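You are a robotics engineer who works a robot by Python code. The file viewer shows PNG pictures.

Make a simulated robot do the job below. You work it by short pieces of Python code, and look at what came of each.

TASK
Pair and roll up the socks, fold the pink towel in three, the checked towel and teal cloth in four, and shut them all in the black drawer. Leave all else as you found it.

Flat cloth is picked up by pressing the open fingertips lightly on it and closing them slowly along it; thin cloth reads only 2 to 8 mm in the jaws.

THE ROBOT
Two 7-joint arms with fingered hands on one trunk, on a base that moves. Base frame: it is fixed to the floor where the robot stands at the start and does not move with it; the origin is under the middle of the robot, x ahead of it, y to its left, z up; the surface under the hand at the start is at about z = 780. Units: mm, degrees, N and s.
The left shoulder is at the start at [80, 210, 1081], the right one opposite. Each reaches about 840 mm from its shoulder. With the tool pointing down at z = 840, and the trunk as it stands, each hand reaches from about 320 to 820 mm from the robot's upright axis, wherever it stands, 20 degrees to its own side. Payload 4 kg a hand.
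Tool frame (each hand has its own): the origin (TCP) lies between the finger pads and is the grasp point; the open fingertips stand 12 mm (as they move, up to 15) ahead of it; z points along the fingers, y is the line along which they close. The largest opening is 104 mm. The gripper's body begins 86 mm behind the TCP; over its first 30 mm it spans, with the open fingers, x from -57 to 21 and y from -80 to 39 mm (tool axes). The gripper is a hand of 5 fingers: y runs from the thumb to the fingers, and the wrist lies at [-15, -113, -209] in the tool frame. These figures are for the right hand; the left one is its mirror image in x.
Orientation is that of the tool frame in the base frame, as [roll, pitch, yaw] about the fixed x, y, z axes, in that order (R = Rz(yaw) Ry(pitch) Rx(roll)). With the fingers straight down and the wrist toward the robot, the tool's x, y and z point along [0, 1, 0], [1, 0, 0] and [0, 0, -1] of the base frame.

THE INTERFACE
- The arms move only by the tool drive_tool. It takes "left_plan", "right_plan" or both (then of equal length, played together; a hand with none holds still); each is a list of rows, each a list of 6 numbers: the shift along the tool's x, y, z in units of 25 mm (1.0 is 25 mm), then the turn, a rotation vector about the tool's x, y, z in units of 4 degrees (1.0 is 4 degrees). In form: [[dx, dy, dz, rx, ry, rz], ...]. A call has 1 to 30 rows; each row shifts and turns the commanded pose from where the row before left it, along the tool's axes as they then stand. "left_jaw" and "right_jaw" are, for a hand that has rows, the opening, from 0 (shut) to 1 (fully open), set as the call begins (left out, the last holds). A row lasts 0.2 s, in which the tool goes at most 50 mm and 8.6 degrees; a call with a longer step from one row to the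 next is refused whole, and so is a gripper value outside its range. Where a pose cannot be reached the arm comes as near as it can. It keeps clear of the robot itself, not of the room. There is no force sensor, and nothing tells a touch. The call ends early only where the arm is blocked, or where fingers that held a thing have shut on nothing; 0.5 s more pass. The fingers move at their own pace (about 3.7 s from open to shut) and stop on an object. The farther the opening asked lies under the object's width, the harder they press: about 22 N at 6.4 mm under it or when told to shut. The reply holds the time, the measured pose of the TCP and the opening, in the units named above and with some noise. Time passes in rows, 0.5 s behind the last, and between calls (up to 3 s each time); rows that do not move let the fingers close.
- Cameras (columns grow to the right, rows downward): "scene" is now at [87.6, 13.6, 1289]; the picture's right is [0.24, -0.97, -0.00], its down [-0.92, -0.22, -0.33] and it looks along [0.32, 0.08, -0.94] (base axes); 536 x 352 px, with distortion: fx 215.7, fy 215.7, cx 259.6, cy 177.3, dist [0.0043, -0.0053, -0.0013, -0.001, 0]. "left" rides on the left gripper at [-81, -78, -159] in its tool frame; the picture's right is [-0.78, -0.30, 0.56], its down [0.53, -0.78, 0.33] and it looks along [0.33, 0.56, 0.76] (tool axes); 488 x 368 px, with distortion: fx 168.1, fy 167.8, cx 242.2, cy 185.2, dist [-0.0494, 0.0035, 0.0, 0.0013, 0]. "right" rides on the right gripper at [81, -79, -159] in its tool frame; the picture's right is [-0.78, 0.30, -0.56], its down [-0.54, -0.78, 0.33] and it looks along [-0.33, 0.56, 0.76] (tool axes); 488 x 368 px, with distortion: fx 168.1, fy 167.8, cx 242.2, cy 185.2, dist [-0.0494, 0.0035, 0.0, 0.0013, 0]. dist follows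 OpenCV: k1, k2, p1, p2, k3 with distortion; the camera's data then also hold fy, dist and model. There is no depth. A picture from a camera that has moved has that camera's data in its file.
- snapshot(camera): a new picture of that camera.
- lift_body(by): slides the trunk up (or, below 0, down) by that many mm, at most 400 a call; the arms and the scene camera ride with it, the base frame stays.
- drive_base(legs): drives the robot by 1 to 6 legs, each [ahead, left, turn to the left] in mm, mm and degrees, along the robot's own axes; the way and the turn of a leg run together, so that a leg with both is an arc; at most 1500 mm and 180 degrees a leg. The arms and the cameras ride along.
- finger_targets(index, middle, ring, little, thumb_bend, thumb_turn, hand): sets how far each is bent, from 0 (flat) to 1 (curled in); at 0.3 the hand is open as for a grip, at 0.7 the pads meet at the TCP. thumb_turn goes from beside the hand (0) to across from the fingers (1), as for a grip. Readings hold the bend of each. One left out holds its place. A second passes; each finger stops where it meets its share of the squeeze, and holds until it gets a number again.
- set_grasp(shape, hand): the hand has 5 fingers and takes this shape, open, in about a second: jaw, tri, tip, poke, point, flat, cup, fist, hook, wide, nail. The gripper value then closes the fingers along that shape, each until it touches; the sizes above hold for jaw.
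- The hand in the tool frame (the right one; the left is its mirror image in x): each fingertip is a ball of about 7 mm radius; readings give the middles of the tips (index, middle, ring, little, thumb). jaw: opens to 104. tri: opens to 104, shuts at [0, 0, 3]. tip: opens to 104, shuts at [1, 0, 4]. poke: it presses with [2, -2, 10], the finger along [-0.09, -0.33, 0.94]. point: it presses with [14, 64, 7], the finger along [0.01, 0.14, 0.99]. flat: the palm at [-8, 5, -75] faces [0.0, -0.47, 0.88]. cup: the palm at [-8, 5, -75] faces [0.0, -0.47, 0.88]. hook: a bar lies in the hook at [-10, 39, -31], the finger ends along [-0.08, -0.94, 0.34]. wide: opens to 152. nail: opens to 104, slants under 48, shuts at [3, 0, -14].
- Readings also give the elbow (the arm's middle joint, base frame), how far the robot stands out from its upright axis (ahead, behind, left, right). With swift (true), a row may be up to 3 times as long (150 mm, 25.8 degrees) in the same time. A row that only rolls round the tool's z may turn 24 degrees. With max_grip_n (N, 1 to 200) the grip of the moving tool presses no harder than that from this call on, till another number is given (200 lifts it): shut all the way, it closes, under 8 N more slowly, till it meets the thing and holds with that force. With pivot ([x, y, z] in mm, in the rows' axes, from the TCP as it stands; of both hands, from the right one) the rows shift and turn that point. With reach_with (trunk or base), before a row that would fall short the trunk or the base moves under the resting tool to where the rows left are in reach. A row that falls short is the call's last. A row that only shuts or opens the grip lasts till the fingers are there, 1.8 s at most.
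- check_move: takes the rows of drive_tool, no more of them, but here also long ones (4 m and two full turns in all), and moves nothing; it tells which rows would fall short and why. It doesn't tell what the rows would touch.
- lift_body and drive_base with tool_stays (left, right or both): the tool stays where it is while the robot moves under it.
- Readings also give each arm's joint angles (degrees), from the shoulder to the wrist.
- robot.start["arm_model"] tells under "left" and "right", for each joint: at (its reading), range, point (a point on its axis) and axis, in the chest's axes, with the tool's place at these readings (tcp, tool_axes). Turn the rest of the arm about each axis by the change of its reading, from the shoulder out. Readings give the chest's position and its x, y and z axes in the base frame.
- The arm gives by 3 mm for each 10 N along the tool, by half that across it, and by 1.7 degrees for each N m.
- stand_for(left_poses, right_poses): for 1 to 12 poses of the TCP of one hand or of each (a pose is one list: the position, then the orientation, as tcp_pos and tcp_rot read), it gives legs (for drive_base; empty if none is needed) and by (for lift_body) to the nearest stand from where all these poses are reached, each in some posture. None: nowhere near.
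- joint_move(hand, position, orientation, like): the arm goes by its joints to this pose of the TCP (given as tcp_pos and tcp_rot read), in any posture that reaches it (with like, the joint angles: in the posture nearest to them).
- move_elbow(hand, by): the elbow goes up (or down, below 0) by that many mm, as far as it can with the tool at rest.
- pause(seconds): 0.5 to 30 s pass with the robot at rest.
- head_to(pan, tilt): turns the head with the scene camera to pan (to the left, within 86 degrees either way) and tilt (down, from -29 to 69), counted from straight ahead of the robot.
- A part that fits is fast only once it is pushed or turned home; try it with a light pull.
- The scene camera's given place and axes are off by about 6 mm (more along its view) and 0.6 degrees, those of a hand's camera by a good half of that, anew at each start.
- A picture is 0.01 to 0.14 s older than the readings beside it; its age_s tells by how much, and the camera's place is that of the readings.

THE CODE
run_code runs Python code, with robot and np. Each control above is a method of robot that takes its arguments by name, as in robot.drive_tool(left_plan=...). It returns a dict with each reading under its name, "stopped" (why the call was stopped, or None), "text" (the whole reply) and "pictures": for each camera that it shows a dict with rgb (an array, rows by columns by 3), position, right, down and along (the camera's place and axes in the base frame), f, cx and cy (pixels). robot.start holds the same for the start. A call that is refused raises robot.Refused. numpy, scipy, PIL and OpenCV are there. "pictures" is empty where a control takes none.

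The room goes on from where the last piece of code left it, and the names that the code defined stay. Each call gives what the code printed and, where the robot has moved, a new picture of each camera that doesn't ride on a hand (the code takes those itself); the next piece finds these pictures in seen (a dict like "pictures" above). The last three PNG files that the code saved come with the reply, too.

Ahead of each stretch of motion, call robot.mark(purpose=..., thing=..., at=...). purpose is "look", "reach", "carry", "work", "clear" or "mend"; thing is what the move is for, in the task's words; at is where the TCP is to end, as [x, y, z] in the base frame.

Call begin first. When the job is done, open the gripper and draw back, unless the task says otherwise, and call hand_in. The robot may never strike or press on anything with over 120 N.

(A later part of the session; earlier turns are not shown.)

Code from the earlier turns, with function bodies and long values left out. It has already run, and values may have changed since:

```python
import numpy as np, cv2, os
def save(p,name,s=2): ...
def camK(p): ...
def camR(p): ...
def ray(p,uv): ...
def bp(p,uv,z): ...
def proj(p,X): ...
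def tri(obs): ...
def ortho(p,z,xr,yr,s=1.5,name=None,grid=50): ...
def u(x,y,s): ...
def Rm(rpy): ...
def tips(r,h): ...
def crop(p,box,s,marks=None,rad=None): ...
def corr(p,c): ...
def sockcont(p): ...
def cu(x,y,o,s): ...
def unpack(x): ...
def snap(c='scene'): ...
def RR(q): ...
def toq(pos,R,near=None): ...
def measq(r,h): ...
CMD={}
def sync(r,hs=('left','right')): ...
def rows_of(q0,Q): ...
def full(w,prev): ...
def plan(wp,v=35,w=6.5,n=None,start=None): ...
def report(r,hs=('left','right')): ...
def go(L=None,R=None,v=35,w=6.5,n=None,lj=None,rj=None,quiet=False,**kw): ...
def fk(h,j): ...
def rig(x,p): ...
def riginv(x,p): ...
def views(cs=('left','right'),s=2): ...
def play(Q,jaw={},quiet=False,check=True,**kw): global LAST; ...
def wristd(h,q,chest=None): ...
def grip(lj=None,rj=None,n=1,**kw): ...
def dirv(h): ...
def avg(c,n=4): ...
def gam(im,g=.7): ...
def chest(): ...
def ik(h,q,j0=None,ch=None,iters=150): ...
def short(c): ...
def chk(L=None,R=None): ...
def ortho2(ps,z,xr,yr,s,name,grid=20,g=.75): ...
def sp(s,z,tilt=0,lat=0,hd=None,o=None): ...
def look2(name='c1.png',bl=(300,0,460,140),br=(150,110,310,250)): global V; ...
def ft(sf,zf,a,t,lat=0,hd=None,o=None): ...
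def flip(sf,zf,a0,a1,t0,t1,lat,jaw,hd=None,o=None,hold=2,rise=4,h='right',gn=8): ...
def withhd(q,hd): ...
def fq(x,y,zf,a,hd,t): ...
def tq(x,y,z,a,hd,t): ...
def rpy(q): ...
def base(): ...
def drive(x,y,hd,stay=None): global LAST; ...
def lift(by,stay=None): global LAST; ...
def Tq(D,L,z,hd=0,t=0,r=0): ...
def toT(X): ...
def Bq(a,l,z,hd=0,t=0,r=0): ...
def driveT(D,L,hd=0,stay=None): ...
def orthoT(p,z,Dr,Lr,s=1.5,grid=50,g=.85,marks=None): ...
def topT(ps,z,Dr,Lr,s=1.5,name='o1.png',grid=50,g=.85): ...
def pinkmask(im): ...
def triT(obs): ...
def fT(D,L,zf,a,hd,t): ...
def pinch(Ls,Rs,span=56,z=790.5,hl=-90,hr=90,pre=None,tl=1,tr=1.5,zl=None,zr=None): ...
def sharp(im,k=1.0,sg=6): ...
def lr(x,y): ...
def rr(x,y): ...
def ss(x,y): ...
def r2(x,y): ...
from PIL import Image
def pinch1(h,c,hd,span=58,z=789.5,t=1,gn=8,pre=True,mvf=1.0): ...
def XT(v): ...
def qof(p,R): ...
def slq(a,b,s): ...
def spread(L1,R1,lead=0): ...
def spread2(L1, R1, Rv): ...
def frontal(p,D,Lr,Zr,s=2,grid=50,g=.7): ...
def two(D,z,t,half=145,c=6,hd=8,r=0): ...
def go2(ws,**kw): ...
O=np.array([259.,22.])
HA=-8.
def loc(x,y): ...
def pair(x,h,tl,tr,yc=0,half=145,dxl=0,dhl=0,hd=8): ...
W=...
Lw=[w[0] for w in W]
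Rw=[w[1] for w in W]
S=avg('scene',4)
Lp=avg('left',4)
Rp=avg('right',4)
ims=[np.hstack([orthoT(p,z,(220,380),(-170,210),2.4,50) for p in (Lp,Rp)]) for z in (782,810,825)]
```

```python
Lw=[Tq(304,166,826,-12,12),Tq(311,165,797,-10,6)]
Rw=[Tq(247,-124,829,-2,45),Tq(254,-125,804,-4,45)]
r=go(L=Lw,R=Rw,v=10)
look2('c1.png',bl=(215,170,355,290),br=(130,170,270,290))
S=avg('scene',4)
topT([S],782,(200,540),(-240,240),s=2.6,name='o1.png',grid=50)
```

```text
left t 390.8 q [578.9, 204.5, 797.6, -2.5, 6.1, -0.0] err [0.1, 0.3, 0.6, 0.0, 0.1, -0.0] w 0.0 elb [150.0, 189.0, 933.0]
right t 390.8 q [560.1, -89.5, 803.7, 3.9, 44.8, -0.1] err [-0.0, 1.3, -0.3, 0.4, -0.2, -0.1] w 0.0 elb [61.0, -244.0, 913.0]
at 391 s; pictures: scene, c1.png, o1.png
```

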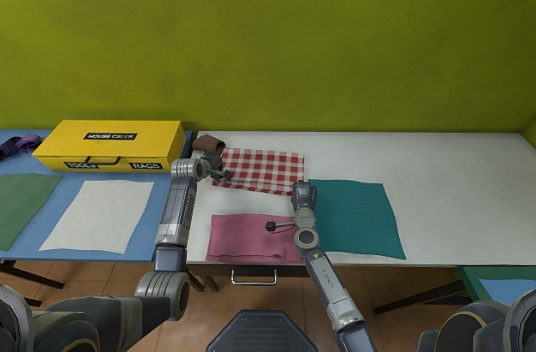

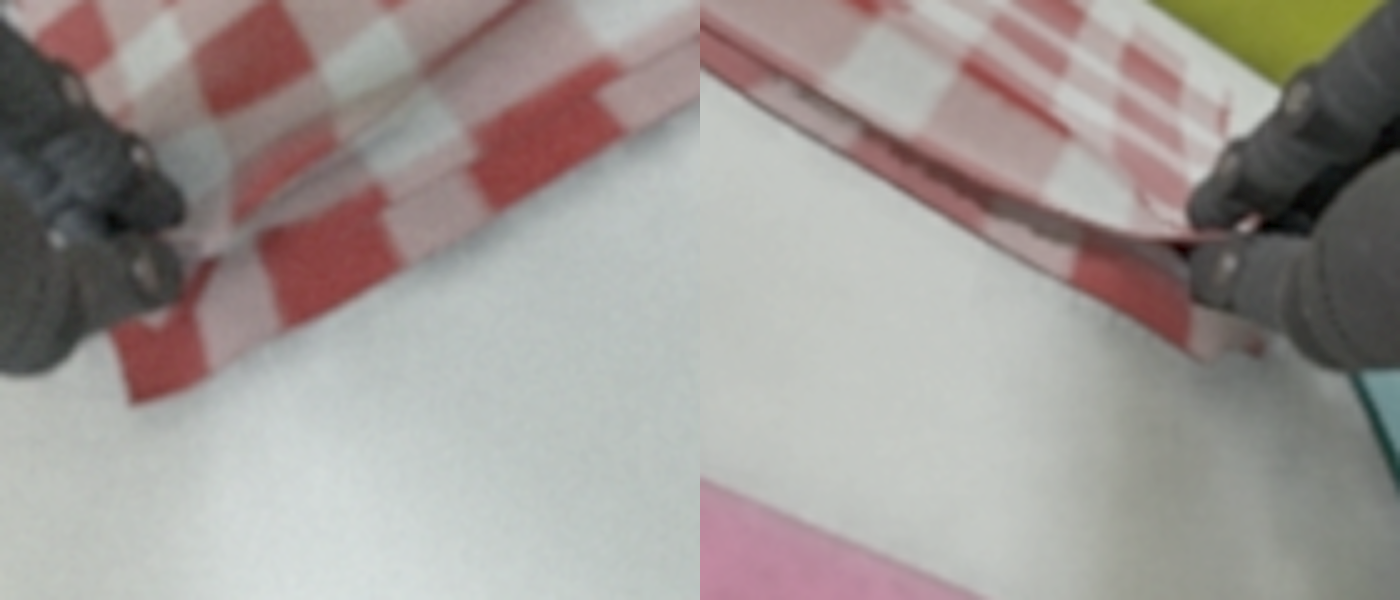

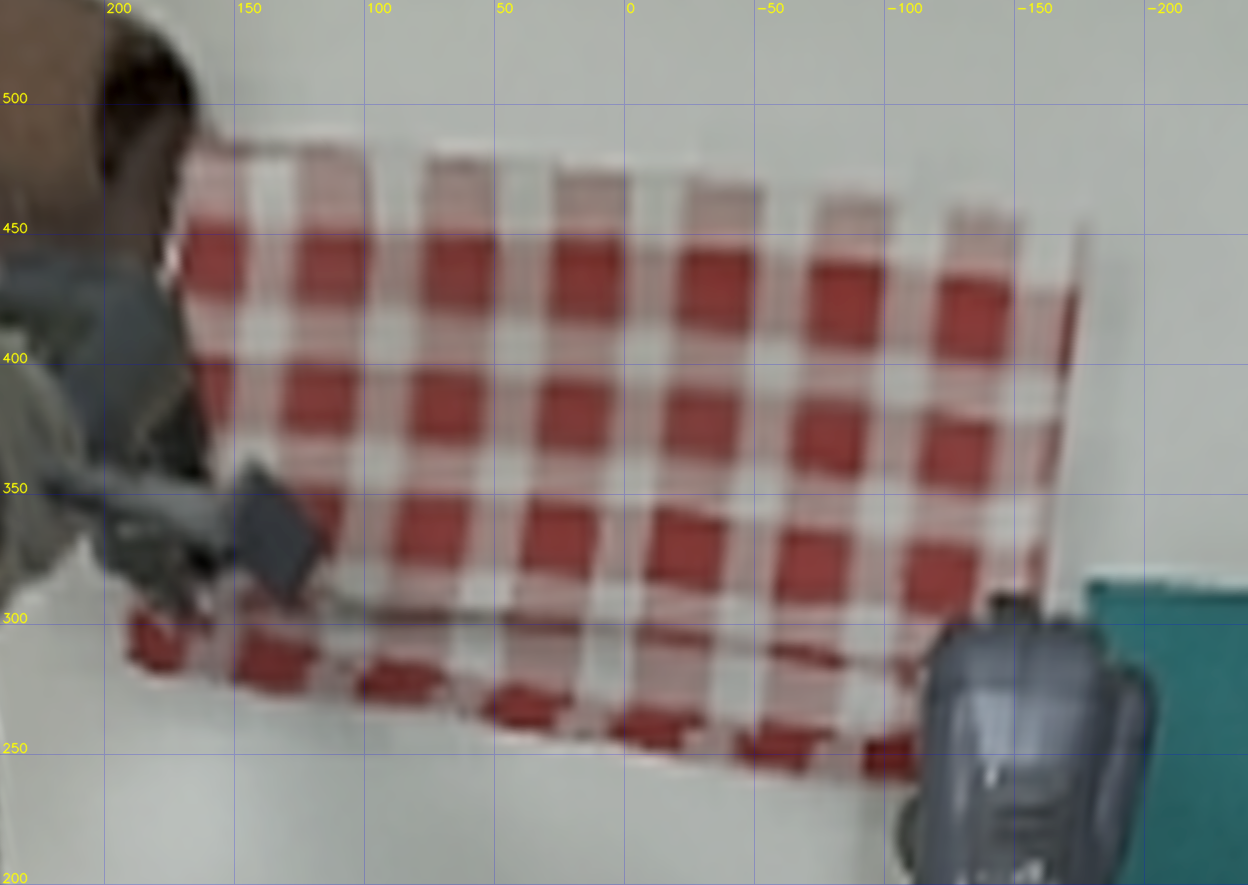

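```python
r=go(L=Tq(303,167,798,-10,4),R=Tq(248,-124,804,-4,45),n=2,quiet=True)
robot.mark(purpose='clear',thing='checked towel',at=Tq(200,-120,850)[:3].round().tolist())
r=go(L=Tq(291,169,797.5,-10,2),R=Tq(243,-123,810,-4,45),n=6,lj=.27,rj=.25)
r=go(L=[Tq(288,170,825,-10,4),Tq(265,175,880,-25,8)],R=[Tq(212,-120,815,-4,42),Tq(185,-120,880,5,25)],v=18)
S=avg('scene',6); Lp=avg('left',4); Rp=avg('right',4)
Image.fromarray(gam(np.hstack([cv2.resize(p['rgb'],None,fx=2,fy=2,interpolation=cv2.INTER_CUBIC) for p in (Lp,Rp)]),.8)).save('r.png')
topT([S],782,(200,540),(-240,240),s=2.6,name='o1.png',grid=50)
```

```text
left t 393.4 q [558.1, 206.4, 797.0, -2.5, 2.2, -0.2] err [-0.4, 0.9, -0.5, 0.0, 0.2, -0.2] w 27.7 elb [146.0, 189.0, 931.0]
right t 393.4 q [548.9, -89.3, 810.1, 4.0, 44.8, -0.1] err [-0.1, 0.9, 0.1, 0.5, -0.2, -0.1] w 27.1 elb [46.0, -236.0, 915.0]
left t 395.6 q [532.2, 208.9, 879.3, -17.5, 8.0, -0.0] err [0.3, 0.8, -0.7, -0.0, -0.0, -0.0] w 27.7 elb [142.0, 200.0, 930.0]
right t 395.6 q [491.1, -94.2, 879.6, 12.4, 25.0, 0.1] err [0.0, 0.6, -0.4, -0.1, -0.0, 0.1] w 27.1 elb [41.0, -246.0, 916.0]
at 396 s; pictures: scene, r.png, o1.png
```

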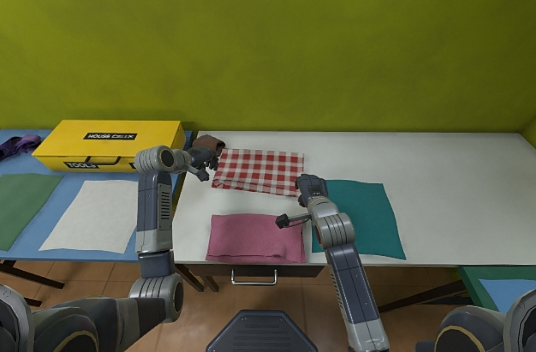

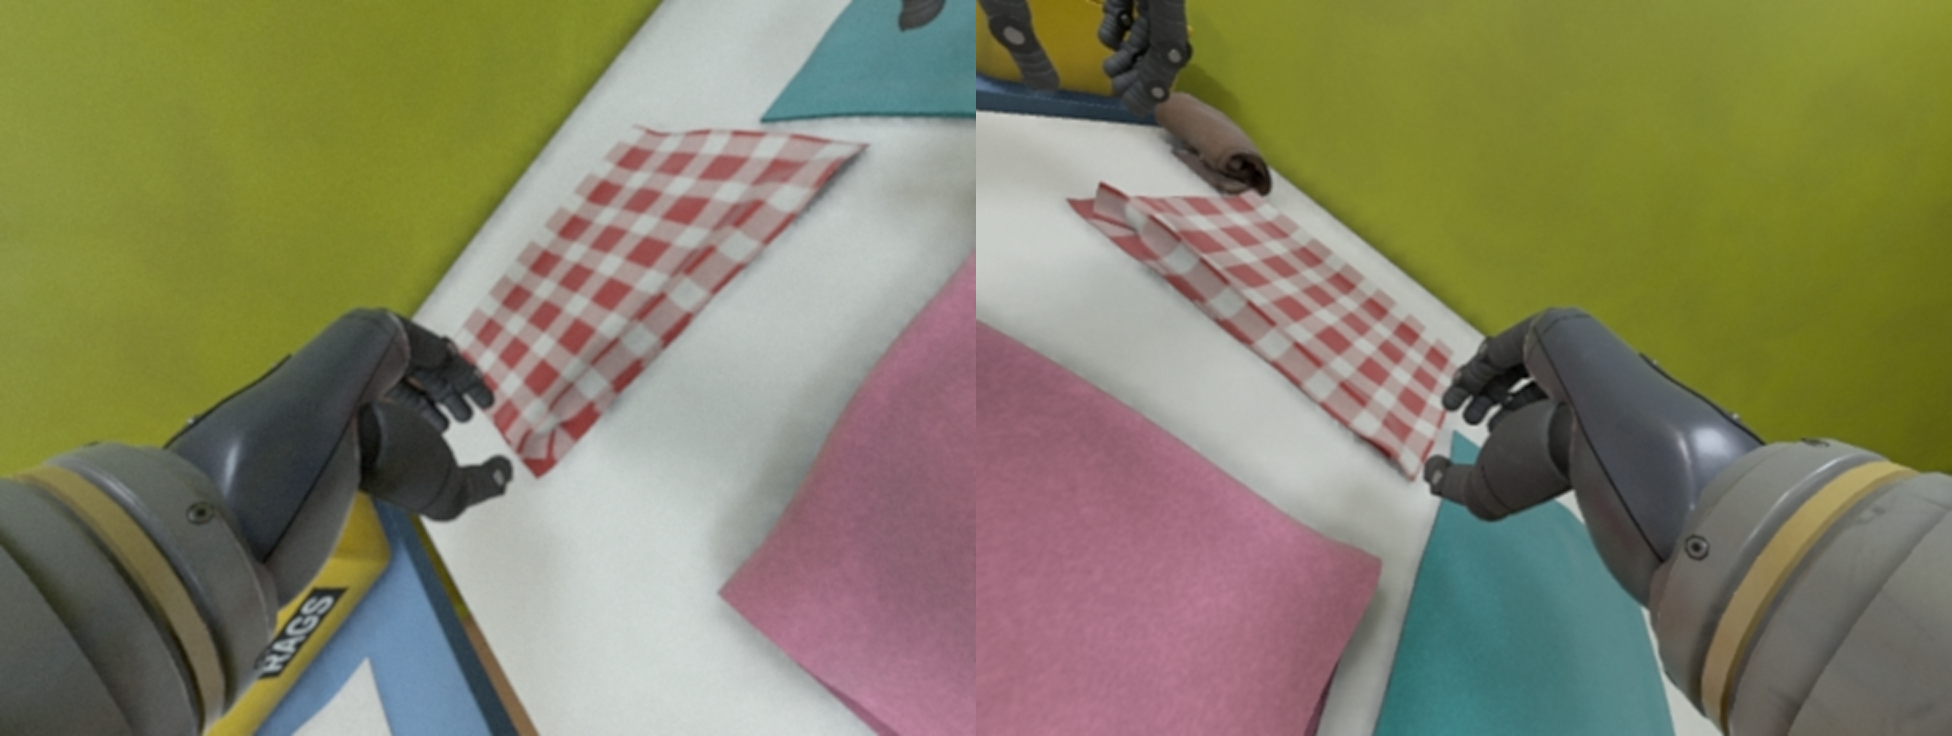

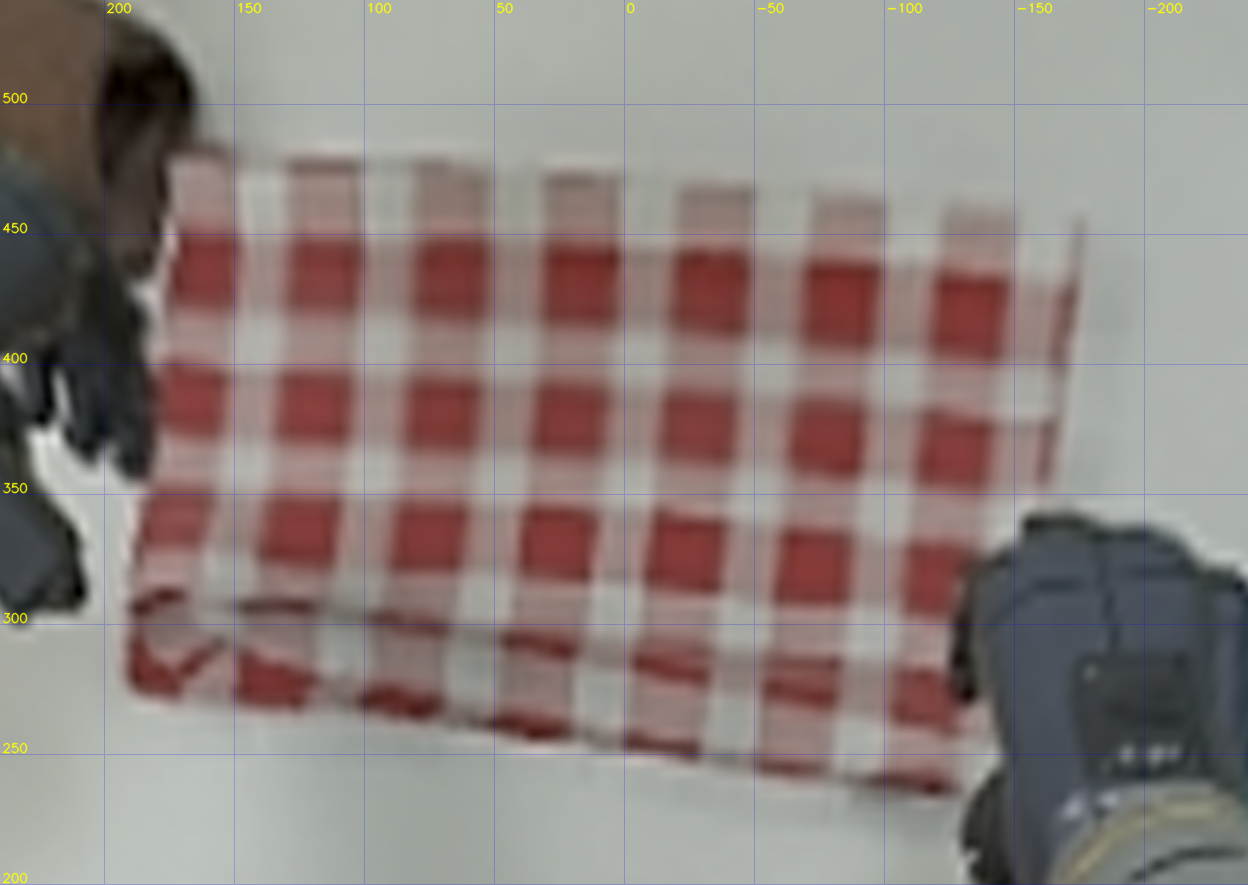

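```python
robot.mark(purpose='reach',thing='checked towel',at=Tq(436,2,850)[:3].round().tolist())
r=driveT(-172,-5,0,stay='both')
print(toT(r['robot x, y, heading'][:2]))
Lw=[Tq(370,110,885,-60,5),Tq(436,2,850,-96,1)]; Rw=[Tq(225,-70,880,50,10),Tq(273,19,850,84,1.5)]
if chk(L=Lw,R=Rw):
    r=go(L=Lw,R=Rw,v=32,w=8,lj=50/104,rj=50/104)
    S=avg('scene',4); Lp=avg('left',4); Rp=avg('right',4)
    Image.fromarray(gam(np.hstack([cv2.resize(p['rgb'],None,fx=2,fy=2,interpolation=cv2.INTER_CUBIC) for p in (Lp,Rp)]),.8)).save('r.png')
    topT([Lp,Rp],785,(200,520),(-210,230),s=2.1,name='o1.png',grid=50)
```

```text
base [125.3, -24.9, 7.6] chest z 1211.3
left t 398.9 q [533.3, 209.2, 879.4, -17.7, 8.0, -0.0] err [0.0, 0.0, 0.0, 0.0, 0.0, 0.0] w 27.7 elb [159.0, 189.0, 911.0]
right t 398.9 q [491.6, -93.3, 880.4, 12.6, 25.0, 0.1] err [0.0, 0.0, 0.0, 0.0, 0.0, 0.0] w 27.1 elb [16.0, -224.0, 1000.0]
[-168.52396058   -2.92826081]
['every row is in reach']
left t 402.3 q [724.1, 58.2, 850.6, -88.3, 0.8, -0.1] err [0.1, -0.7, 0.6, 0.2, -0.2, -0.1] w 48.2 elb [433.0, 199.0, 1057.0]
right t 402.3 q [560.6, 54.2, 849.6, 91.7, 1.2, -0.1] err [0.4, -0.3, -0.4, 0.2, -0.3, -0.1] w 49.8 elb [324.0, -169.0, 931.0]
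at 402 s; pictures: scene, r.png, o1.png
```

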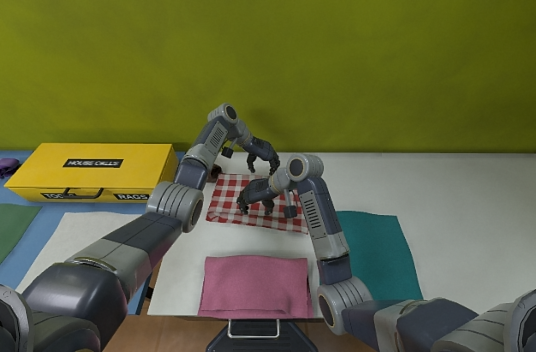

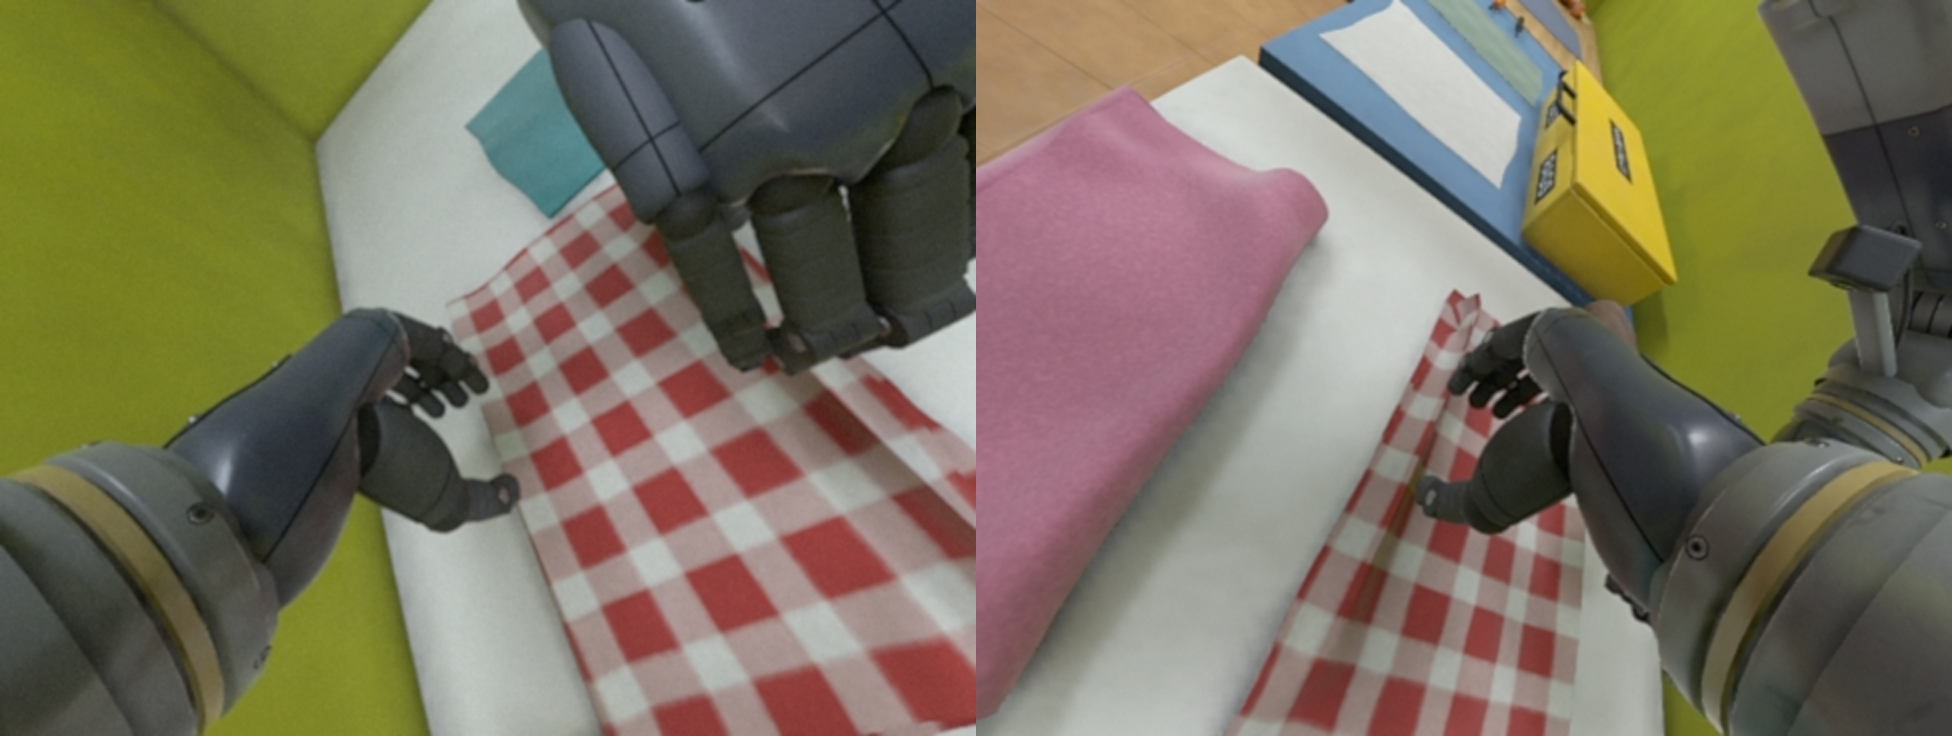

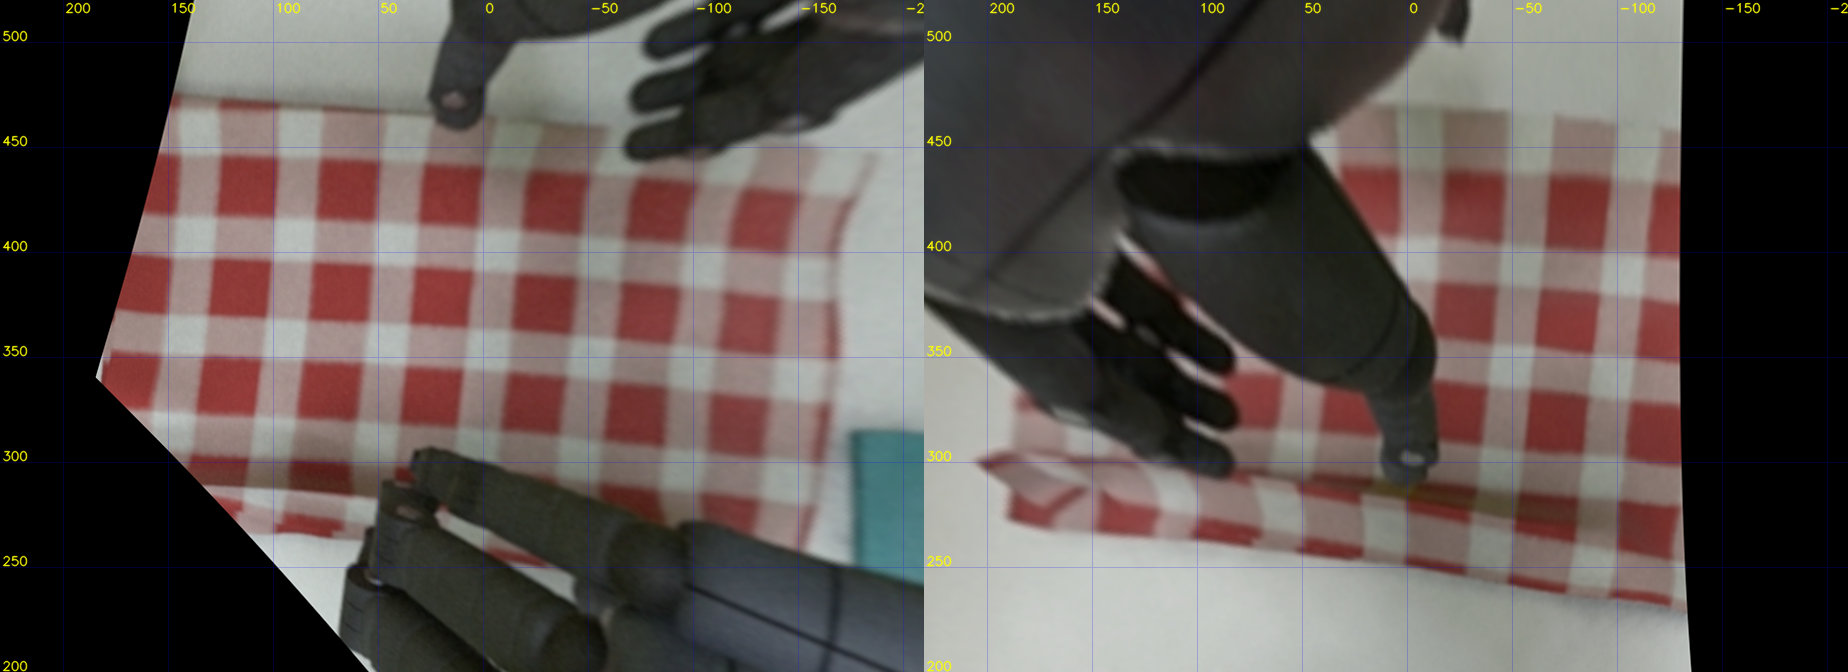

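```python
r=go(L=[Tq(436,3.5,815,-95,1),Tq(436,3.5,791,-95,1)],R=[Tq(274,18.5,815,85,1.5),Tq(274,18.5,791,85,1.5)],v=[22,11])
robot.mark(purpose='work',thing='checked towel',at=Tq(274,18.5,791)[:3].round().tolist())
r=grip(0,0,n=8,max_grip_n=8,quiet=True); r=grip(0,0)
print(r['left_fingertips'],r['right_fingertips'])
S=avg('scene',4); Lp=avg('left',4); Rp=avg('right',4)
Image.fromarray(gam(np.hstack([crop(Lp,(190,130,390,330),4),crop(Rp,(110,130,310,330),4)]),.8)).save('r.png')
```

```text
left t 403.4 q [724.7, 59.1, 794.3, -87.4, 1.1, 0.5] err [0.9, -1.3, 3.3, 0.1, 0.1, 0.5] w 48.2 elb [437.0, 193.0, 1064.0]
right t 403.4 q [561.6, 53.7, 794.0, 92.6, 1.5, -0.2] err [0.4, -0.4, 3.0, 0.1, -0.0, -0.2] w 50.2 elb [311.0, -177.0, 926.0]
left t 407.5 q [724.9, 59.1, 793.5, -87.4, 0.9, 0.4] err [1.1, -1.3, 2.5, 0.1, -0.1, 0.4] w 0.0 elb [437.0, 193.0, 1064.0]
right t 407.5 q [562.8, 53.7, 794.0, 92.5, 1.7, -0.2] err [1.6, -0.4, 3.0, 0.0, 0.2, -0.2] w 1.0 elb [312.0, -177.0, 926.0]
[[-6.8, 2.6, 3.6], [10.2, 7.4, 3.6], [26.3, -0.9, 0.2], [43.0, 2.3, -12.1], [0.1, -11.8, 4.1]] [[6.1, 3.2, 3.4], [-10.6, 3.1, 4.2], [-27.4, -0.1, 0.1], [-42.8, 1.6, -11.9], [-0.4, -13.1, 2.5]]
at 408 s; pictures: scene, r.png
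```

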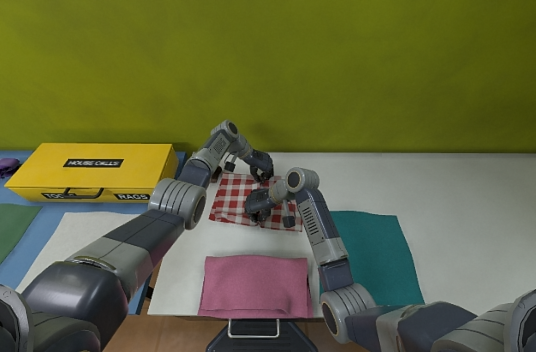

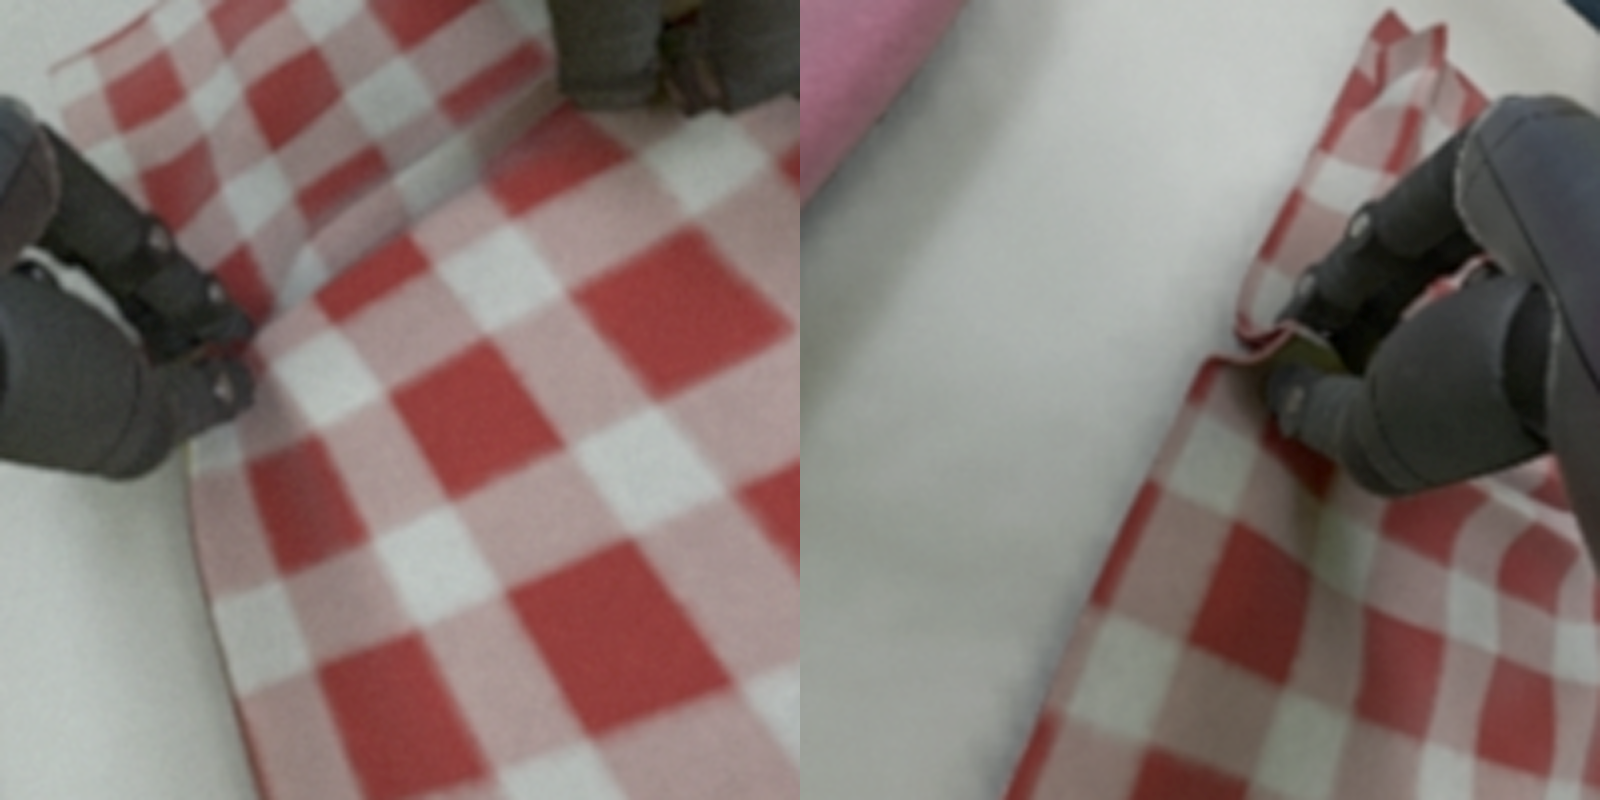

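```python
Lw=[Tq(425,0,860,-94,0),Tq(364,-35,965,-90,0)]; Rw=[Tq(263,12,860,86,0),Tq(202,-35,965,90,0)]
if chk(L=Lw,R=Rw):
    r=go(L=Lw,R=Rw,v=18)
    print(r['left_fingertips'][4],r['right_fingertips'][4],r['right_joint angles'])
```

```text
['every row is in reach']
left t 410.9 q [656.7, 11.5, 965.8, -82.6, -0.2, -0.1] err [-0.8, -1.3, 0.8, -0.1, -0.2, -0.1] w 0.0 elb [406.0, 186.0, 1019.0]
right t 410.9 q [497.1, -9.2, 965.5, 97.5, 0.1, -0.1] err [0.3, -0.9, 0.5, 0.0, 0.1, -0.1] w 1.0 elb [363.0, -220.0, 942.0]
[0.2, -11.0, 4.0] [0.1, -11.9, 3.4] [3.8, 29.9, -19.0, 109.7, 51.5, -115.2, -43.8]
at 411 s; pictures: scene
```

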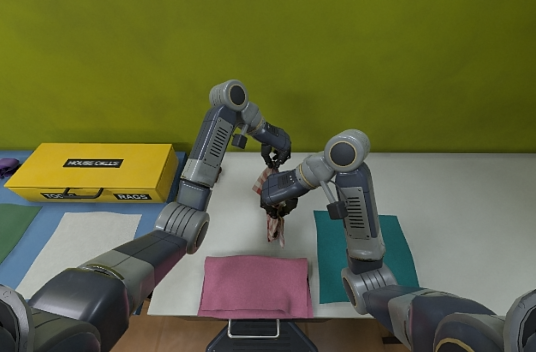

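```python
for i in range(10): snap('scene')
S=avg('scene',6); Lp=avg('left',4); Rp=avg('right',4)
Image.fromarray(gam(np.hstack([cv2.resize(p['rgb'],None,fx=2,fy=2,interpolation=cv2.INTER_CUBIC) for p in (Lp,Rp)]),.8)).save('r.png')
Image.fromarray(gam(crop(S,(220,130,330,260),8),.8)).save('s.png')
```

```text
at 412 s; pictures: r.png, s.png
```

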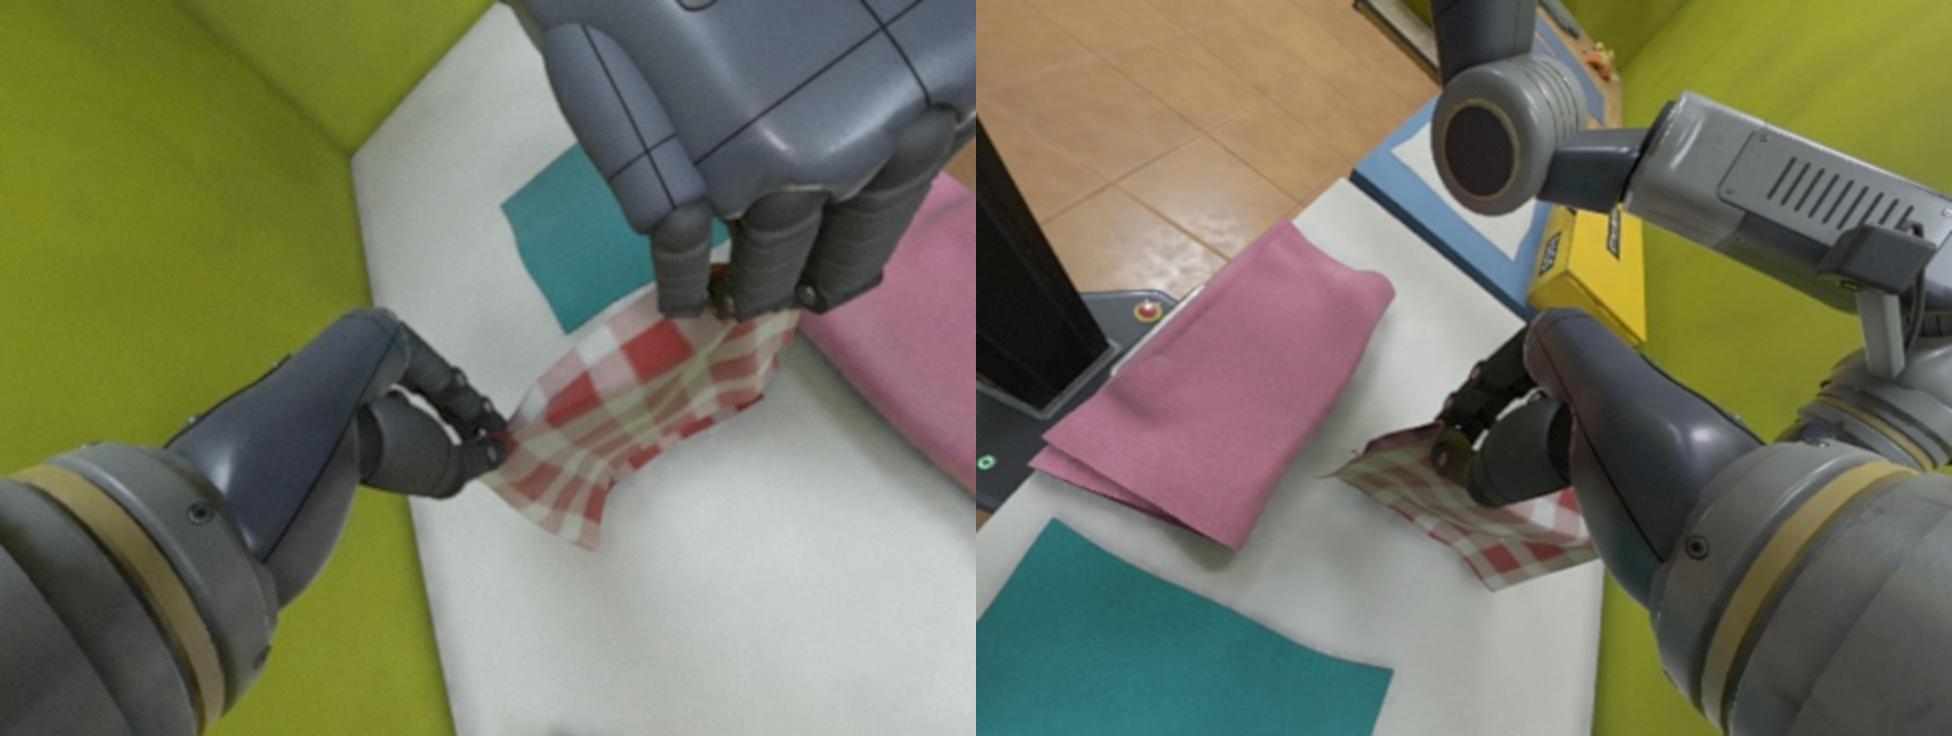

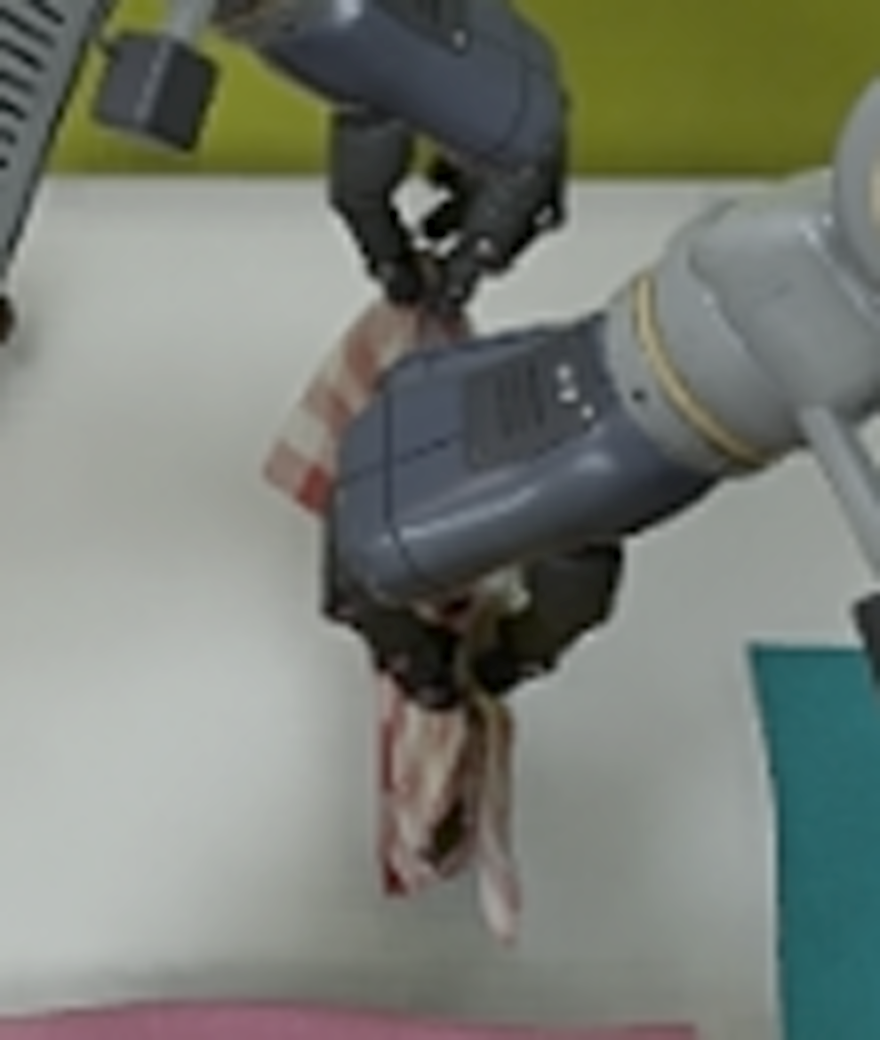

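```python
def pr(Lt,z,tl,tr,Df=364,Dn=202): return Tq(Df,Lt,z,-90,tl),Tq(Dn,Lt,z,90,tr)
W=[pr(-22,948,24,-12),pr(20,926,36,-22),pr(70,892,38,-26)]
Wall=W+[pr(130,835,40,-28),pr(155,803,40,-30)]
print(chk(L=[w[0] for w in Wall],R=[w[1] for w in Wall]))
Q=plan({'left':[w[0] for w in Wall],'right':[w[1] for w in Wall]},16,6)
c=robot.check_move(**{h+'_plan':rows_of(CMD[h],Q[h]) for h in Q}); print(c['text'][:400])
```

```text
['every row is in reach']
True
every row is in reach
left fingertips at the last pose, as now bent (base frame): [[626.0, 196.0, 802.0], [644.0, 195.0, 805.0], [659.0, 205.0, 803.0], [674.0, 212.0, 814.0], [631.0, 206.0, 794.0]]
right fingertips at the last pose, as now bent (base frame): [[466.0, 179.0, 798.0], [483.0, 182.0, 798.0], [499.0, 182.0, 804.0], [514.0, 193.0, 812.0], [474.0, 168.0, 806.0]]
at 412 s; pictures: scene
```

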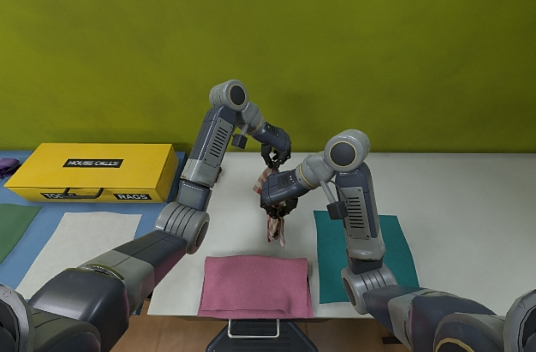

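```python
Image.fromarray(gam(crop(S,(110,130,210,220),10),.8)).save('s.png')
Image.fromarray(gam(crop(Rp,(260,80,350,180),10),.8)).save('r.png')
```

```text
at 412 s; pictures: s.png, r.png
```

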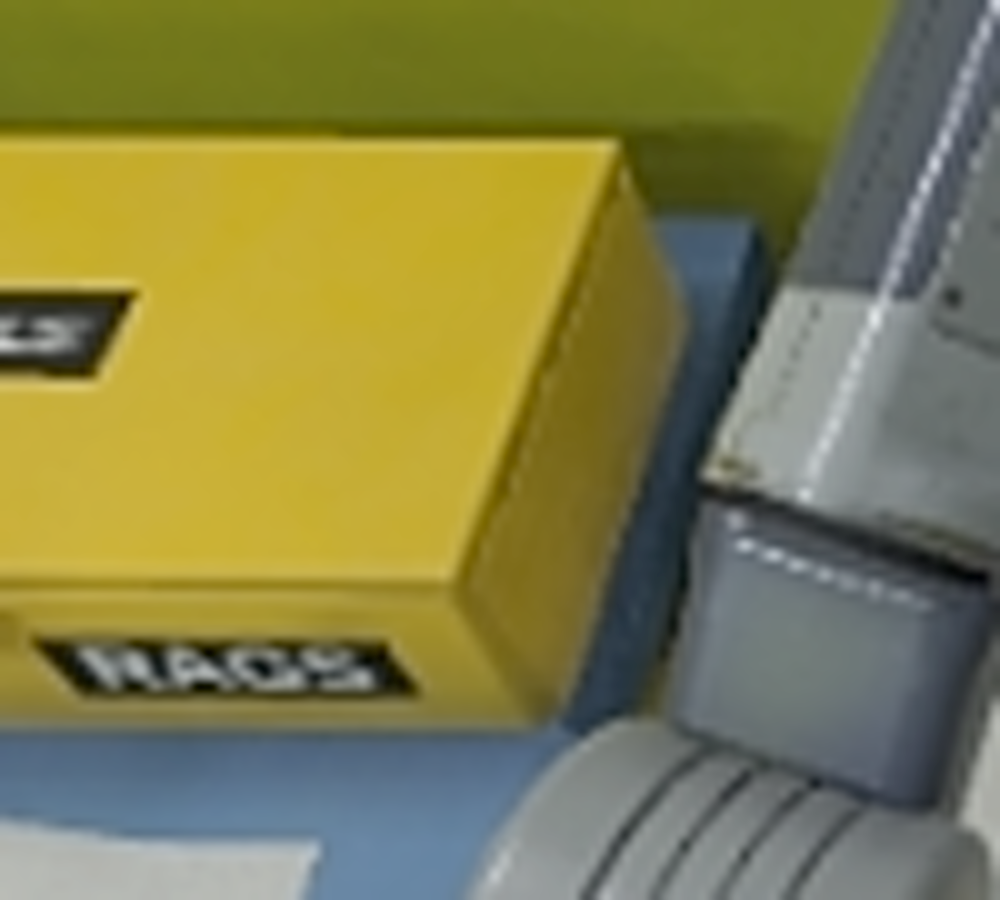

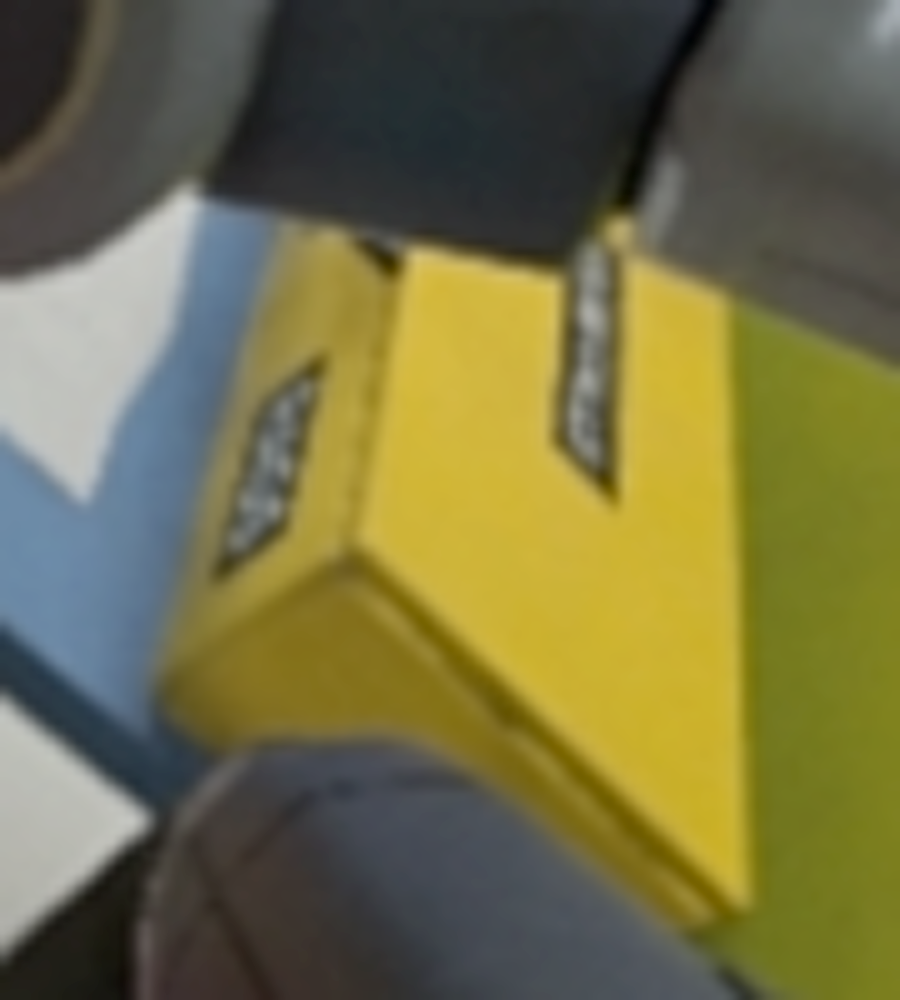

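```python
print(triT([(S,cu(447,580,(110,130),10)),(Rp,cu(358,542,(260,80),10))]))
print(triT([(S,cu(615,140,(110,130),10)),(Rp,cu(750,903,(260,80),10))]))
```

```text
(array([336.4, 344.8, 881.1]), array([0.5, 0.5]))
(array([531.8, 340.2, 887.5]), array([0.5, 0.6]))
at 412 s; pictures: none, as the robot has not moved
```

```python
W=[pr(-26,950,24,-12),pr(14,930,34,-22),pr(58,900,32,-26)]
r=go(L=[w[0] for w in W],R=[w[1] for w in W],v=13)
S=avg('scene',4); Lp=avg('left',4); Rp=avg('right',4)
Image.fromarray(gam(np.hstack([cv2.resize(p['rgb'],None,fx=2,fy=2,interpolation=cv2.INTER_CUBIC) for p in (Lp,Rp)]),.8)).save('r.png')
Image.fromarray(gam(crop(S,(200,130,330,260),7),.8)).save('s.png')
```

```text
left t 415.3 q [643.9, 105.0, 900.5, -82.6, 32.0, -0.0] err [-1.4, -0.0, 0.5, -0.1, -0.0, -0.0] w 0.0 elb [346.0, 227.0, 966.0]
right t 415.3 q [484.7, 83.9, 899.5, 97.5, -25.9, -0.1] err [-0.0, 0.0, -0.5, -0.0, 0.1, -0.1] w 1.0 elb [439.0, -186.0, 999.0]
at 415 s; pictures: scene, r.png, s.png
```

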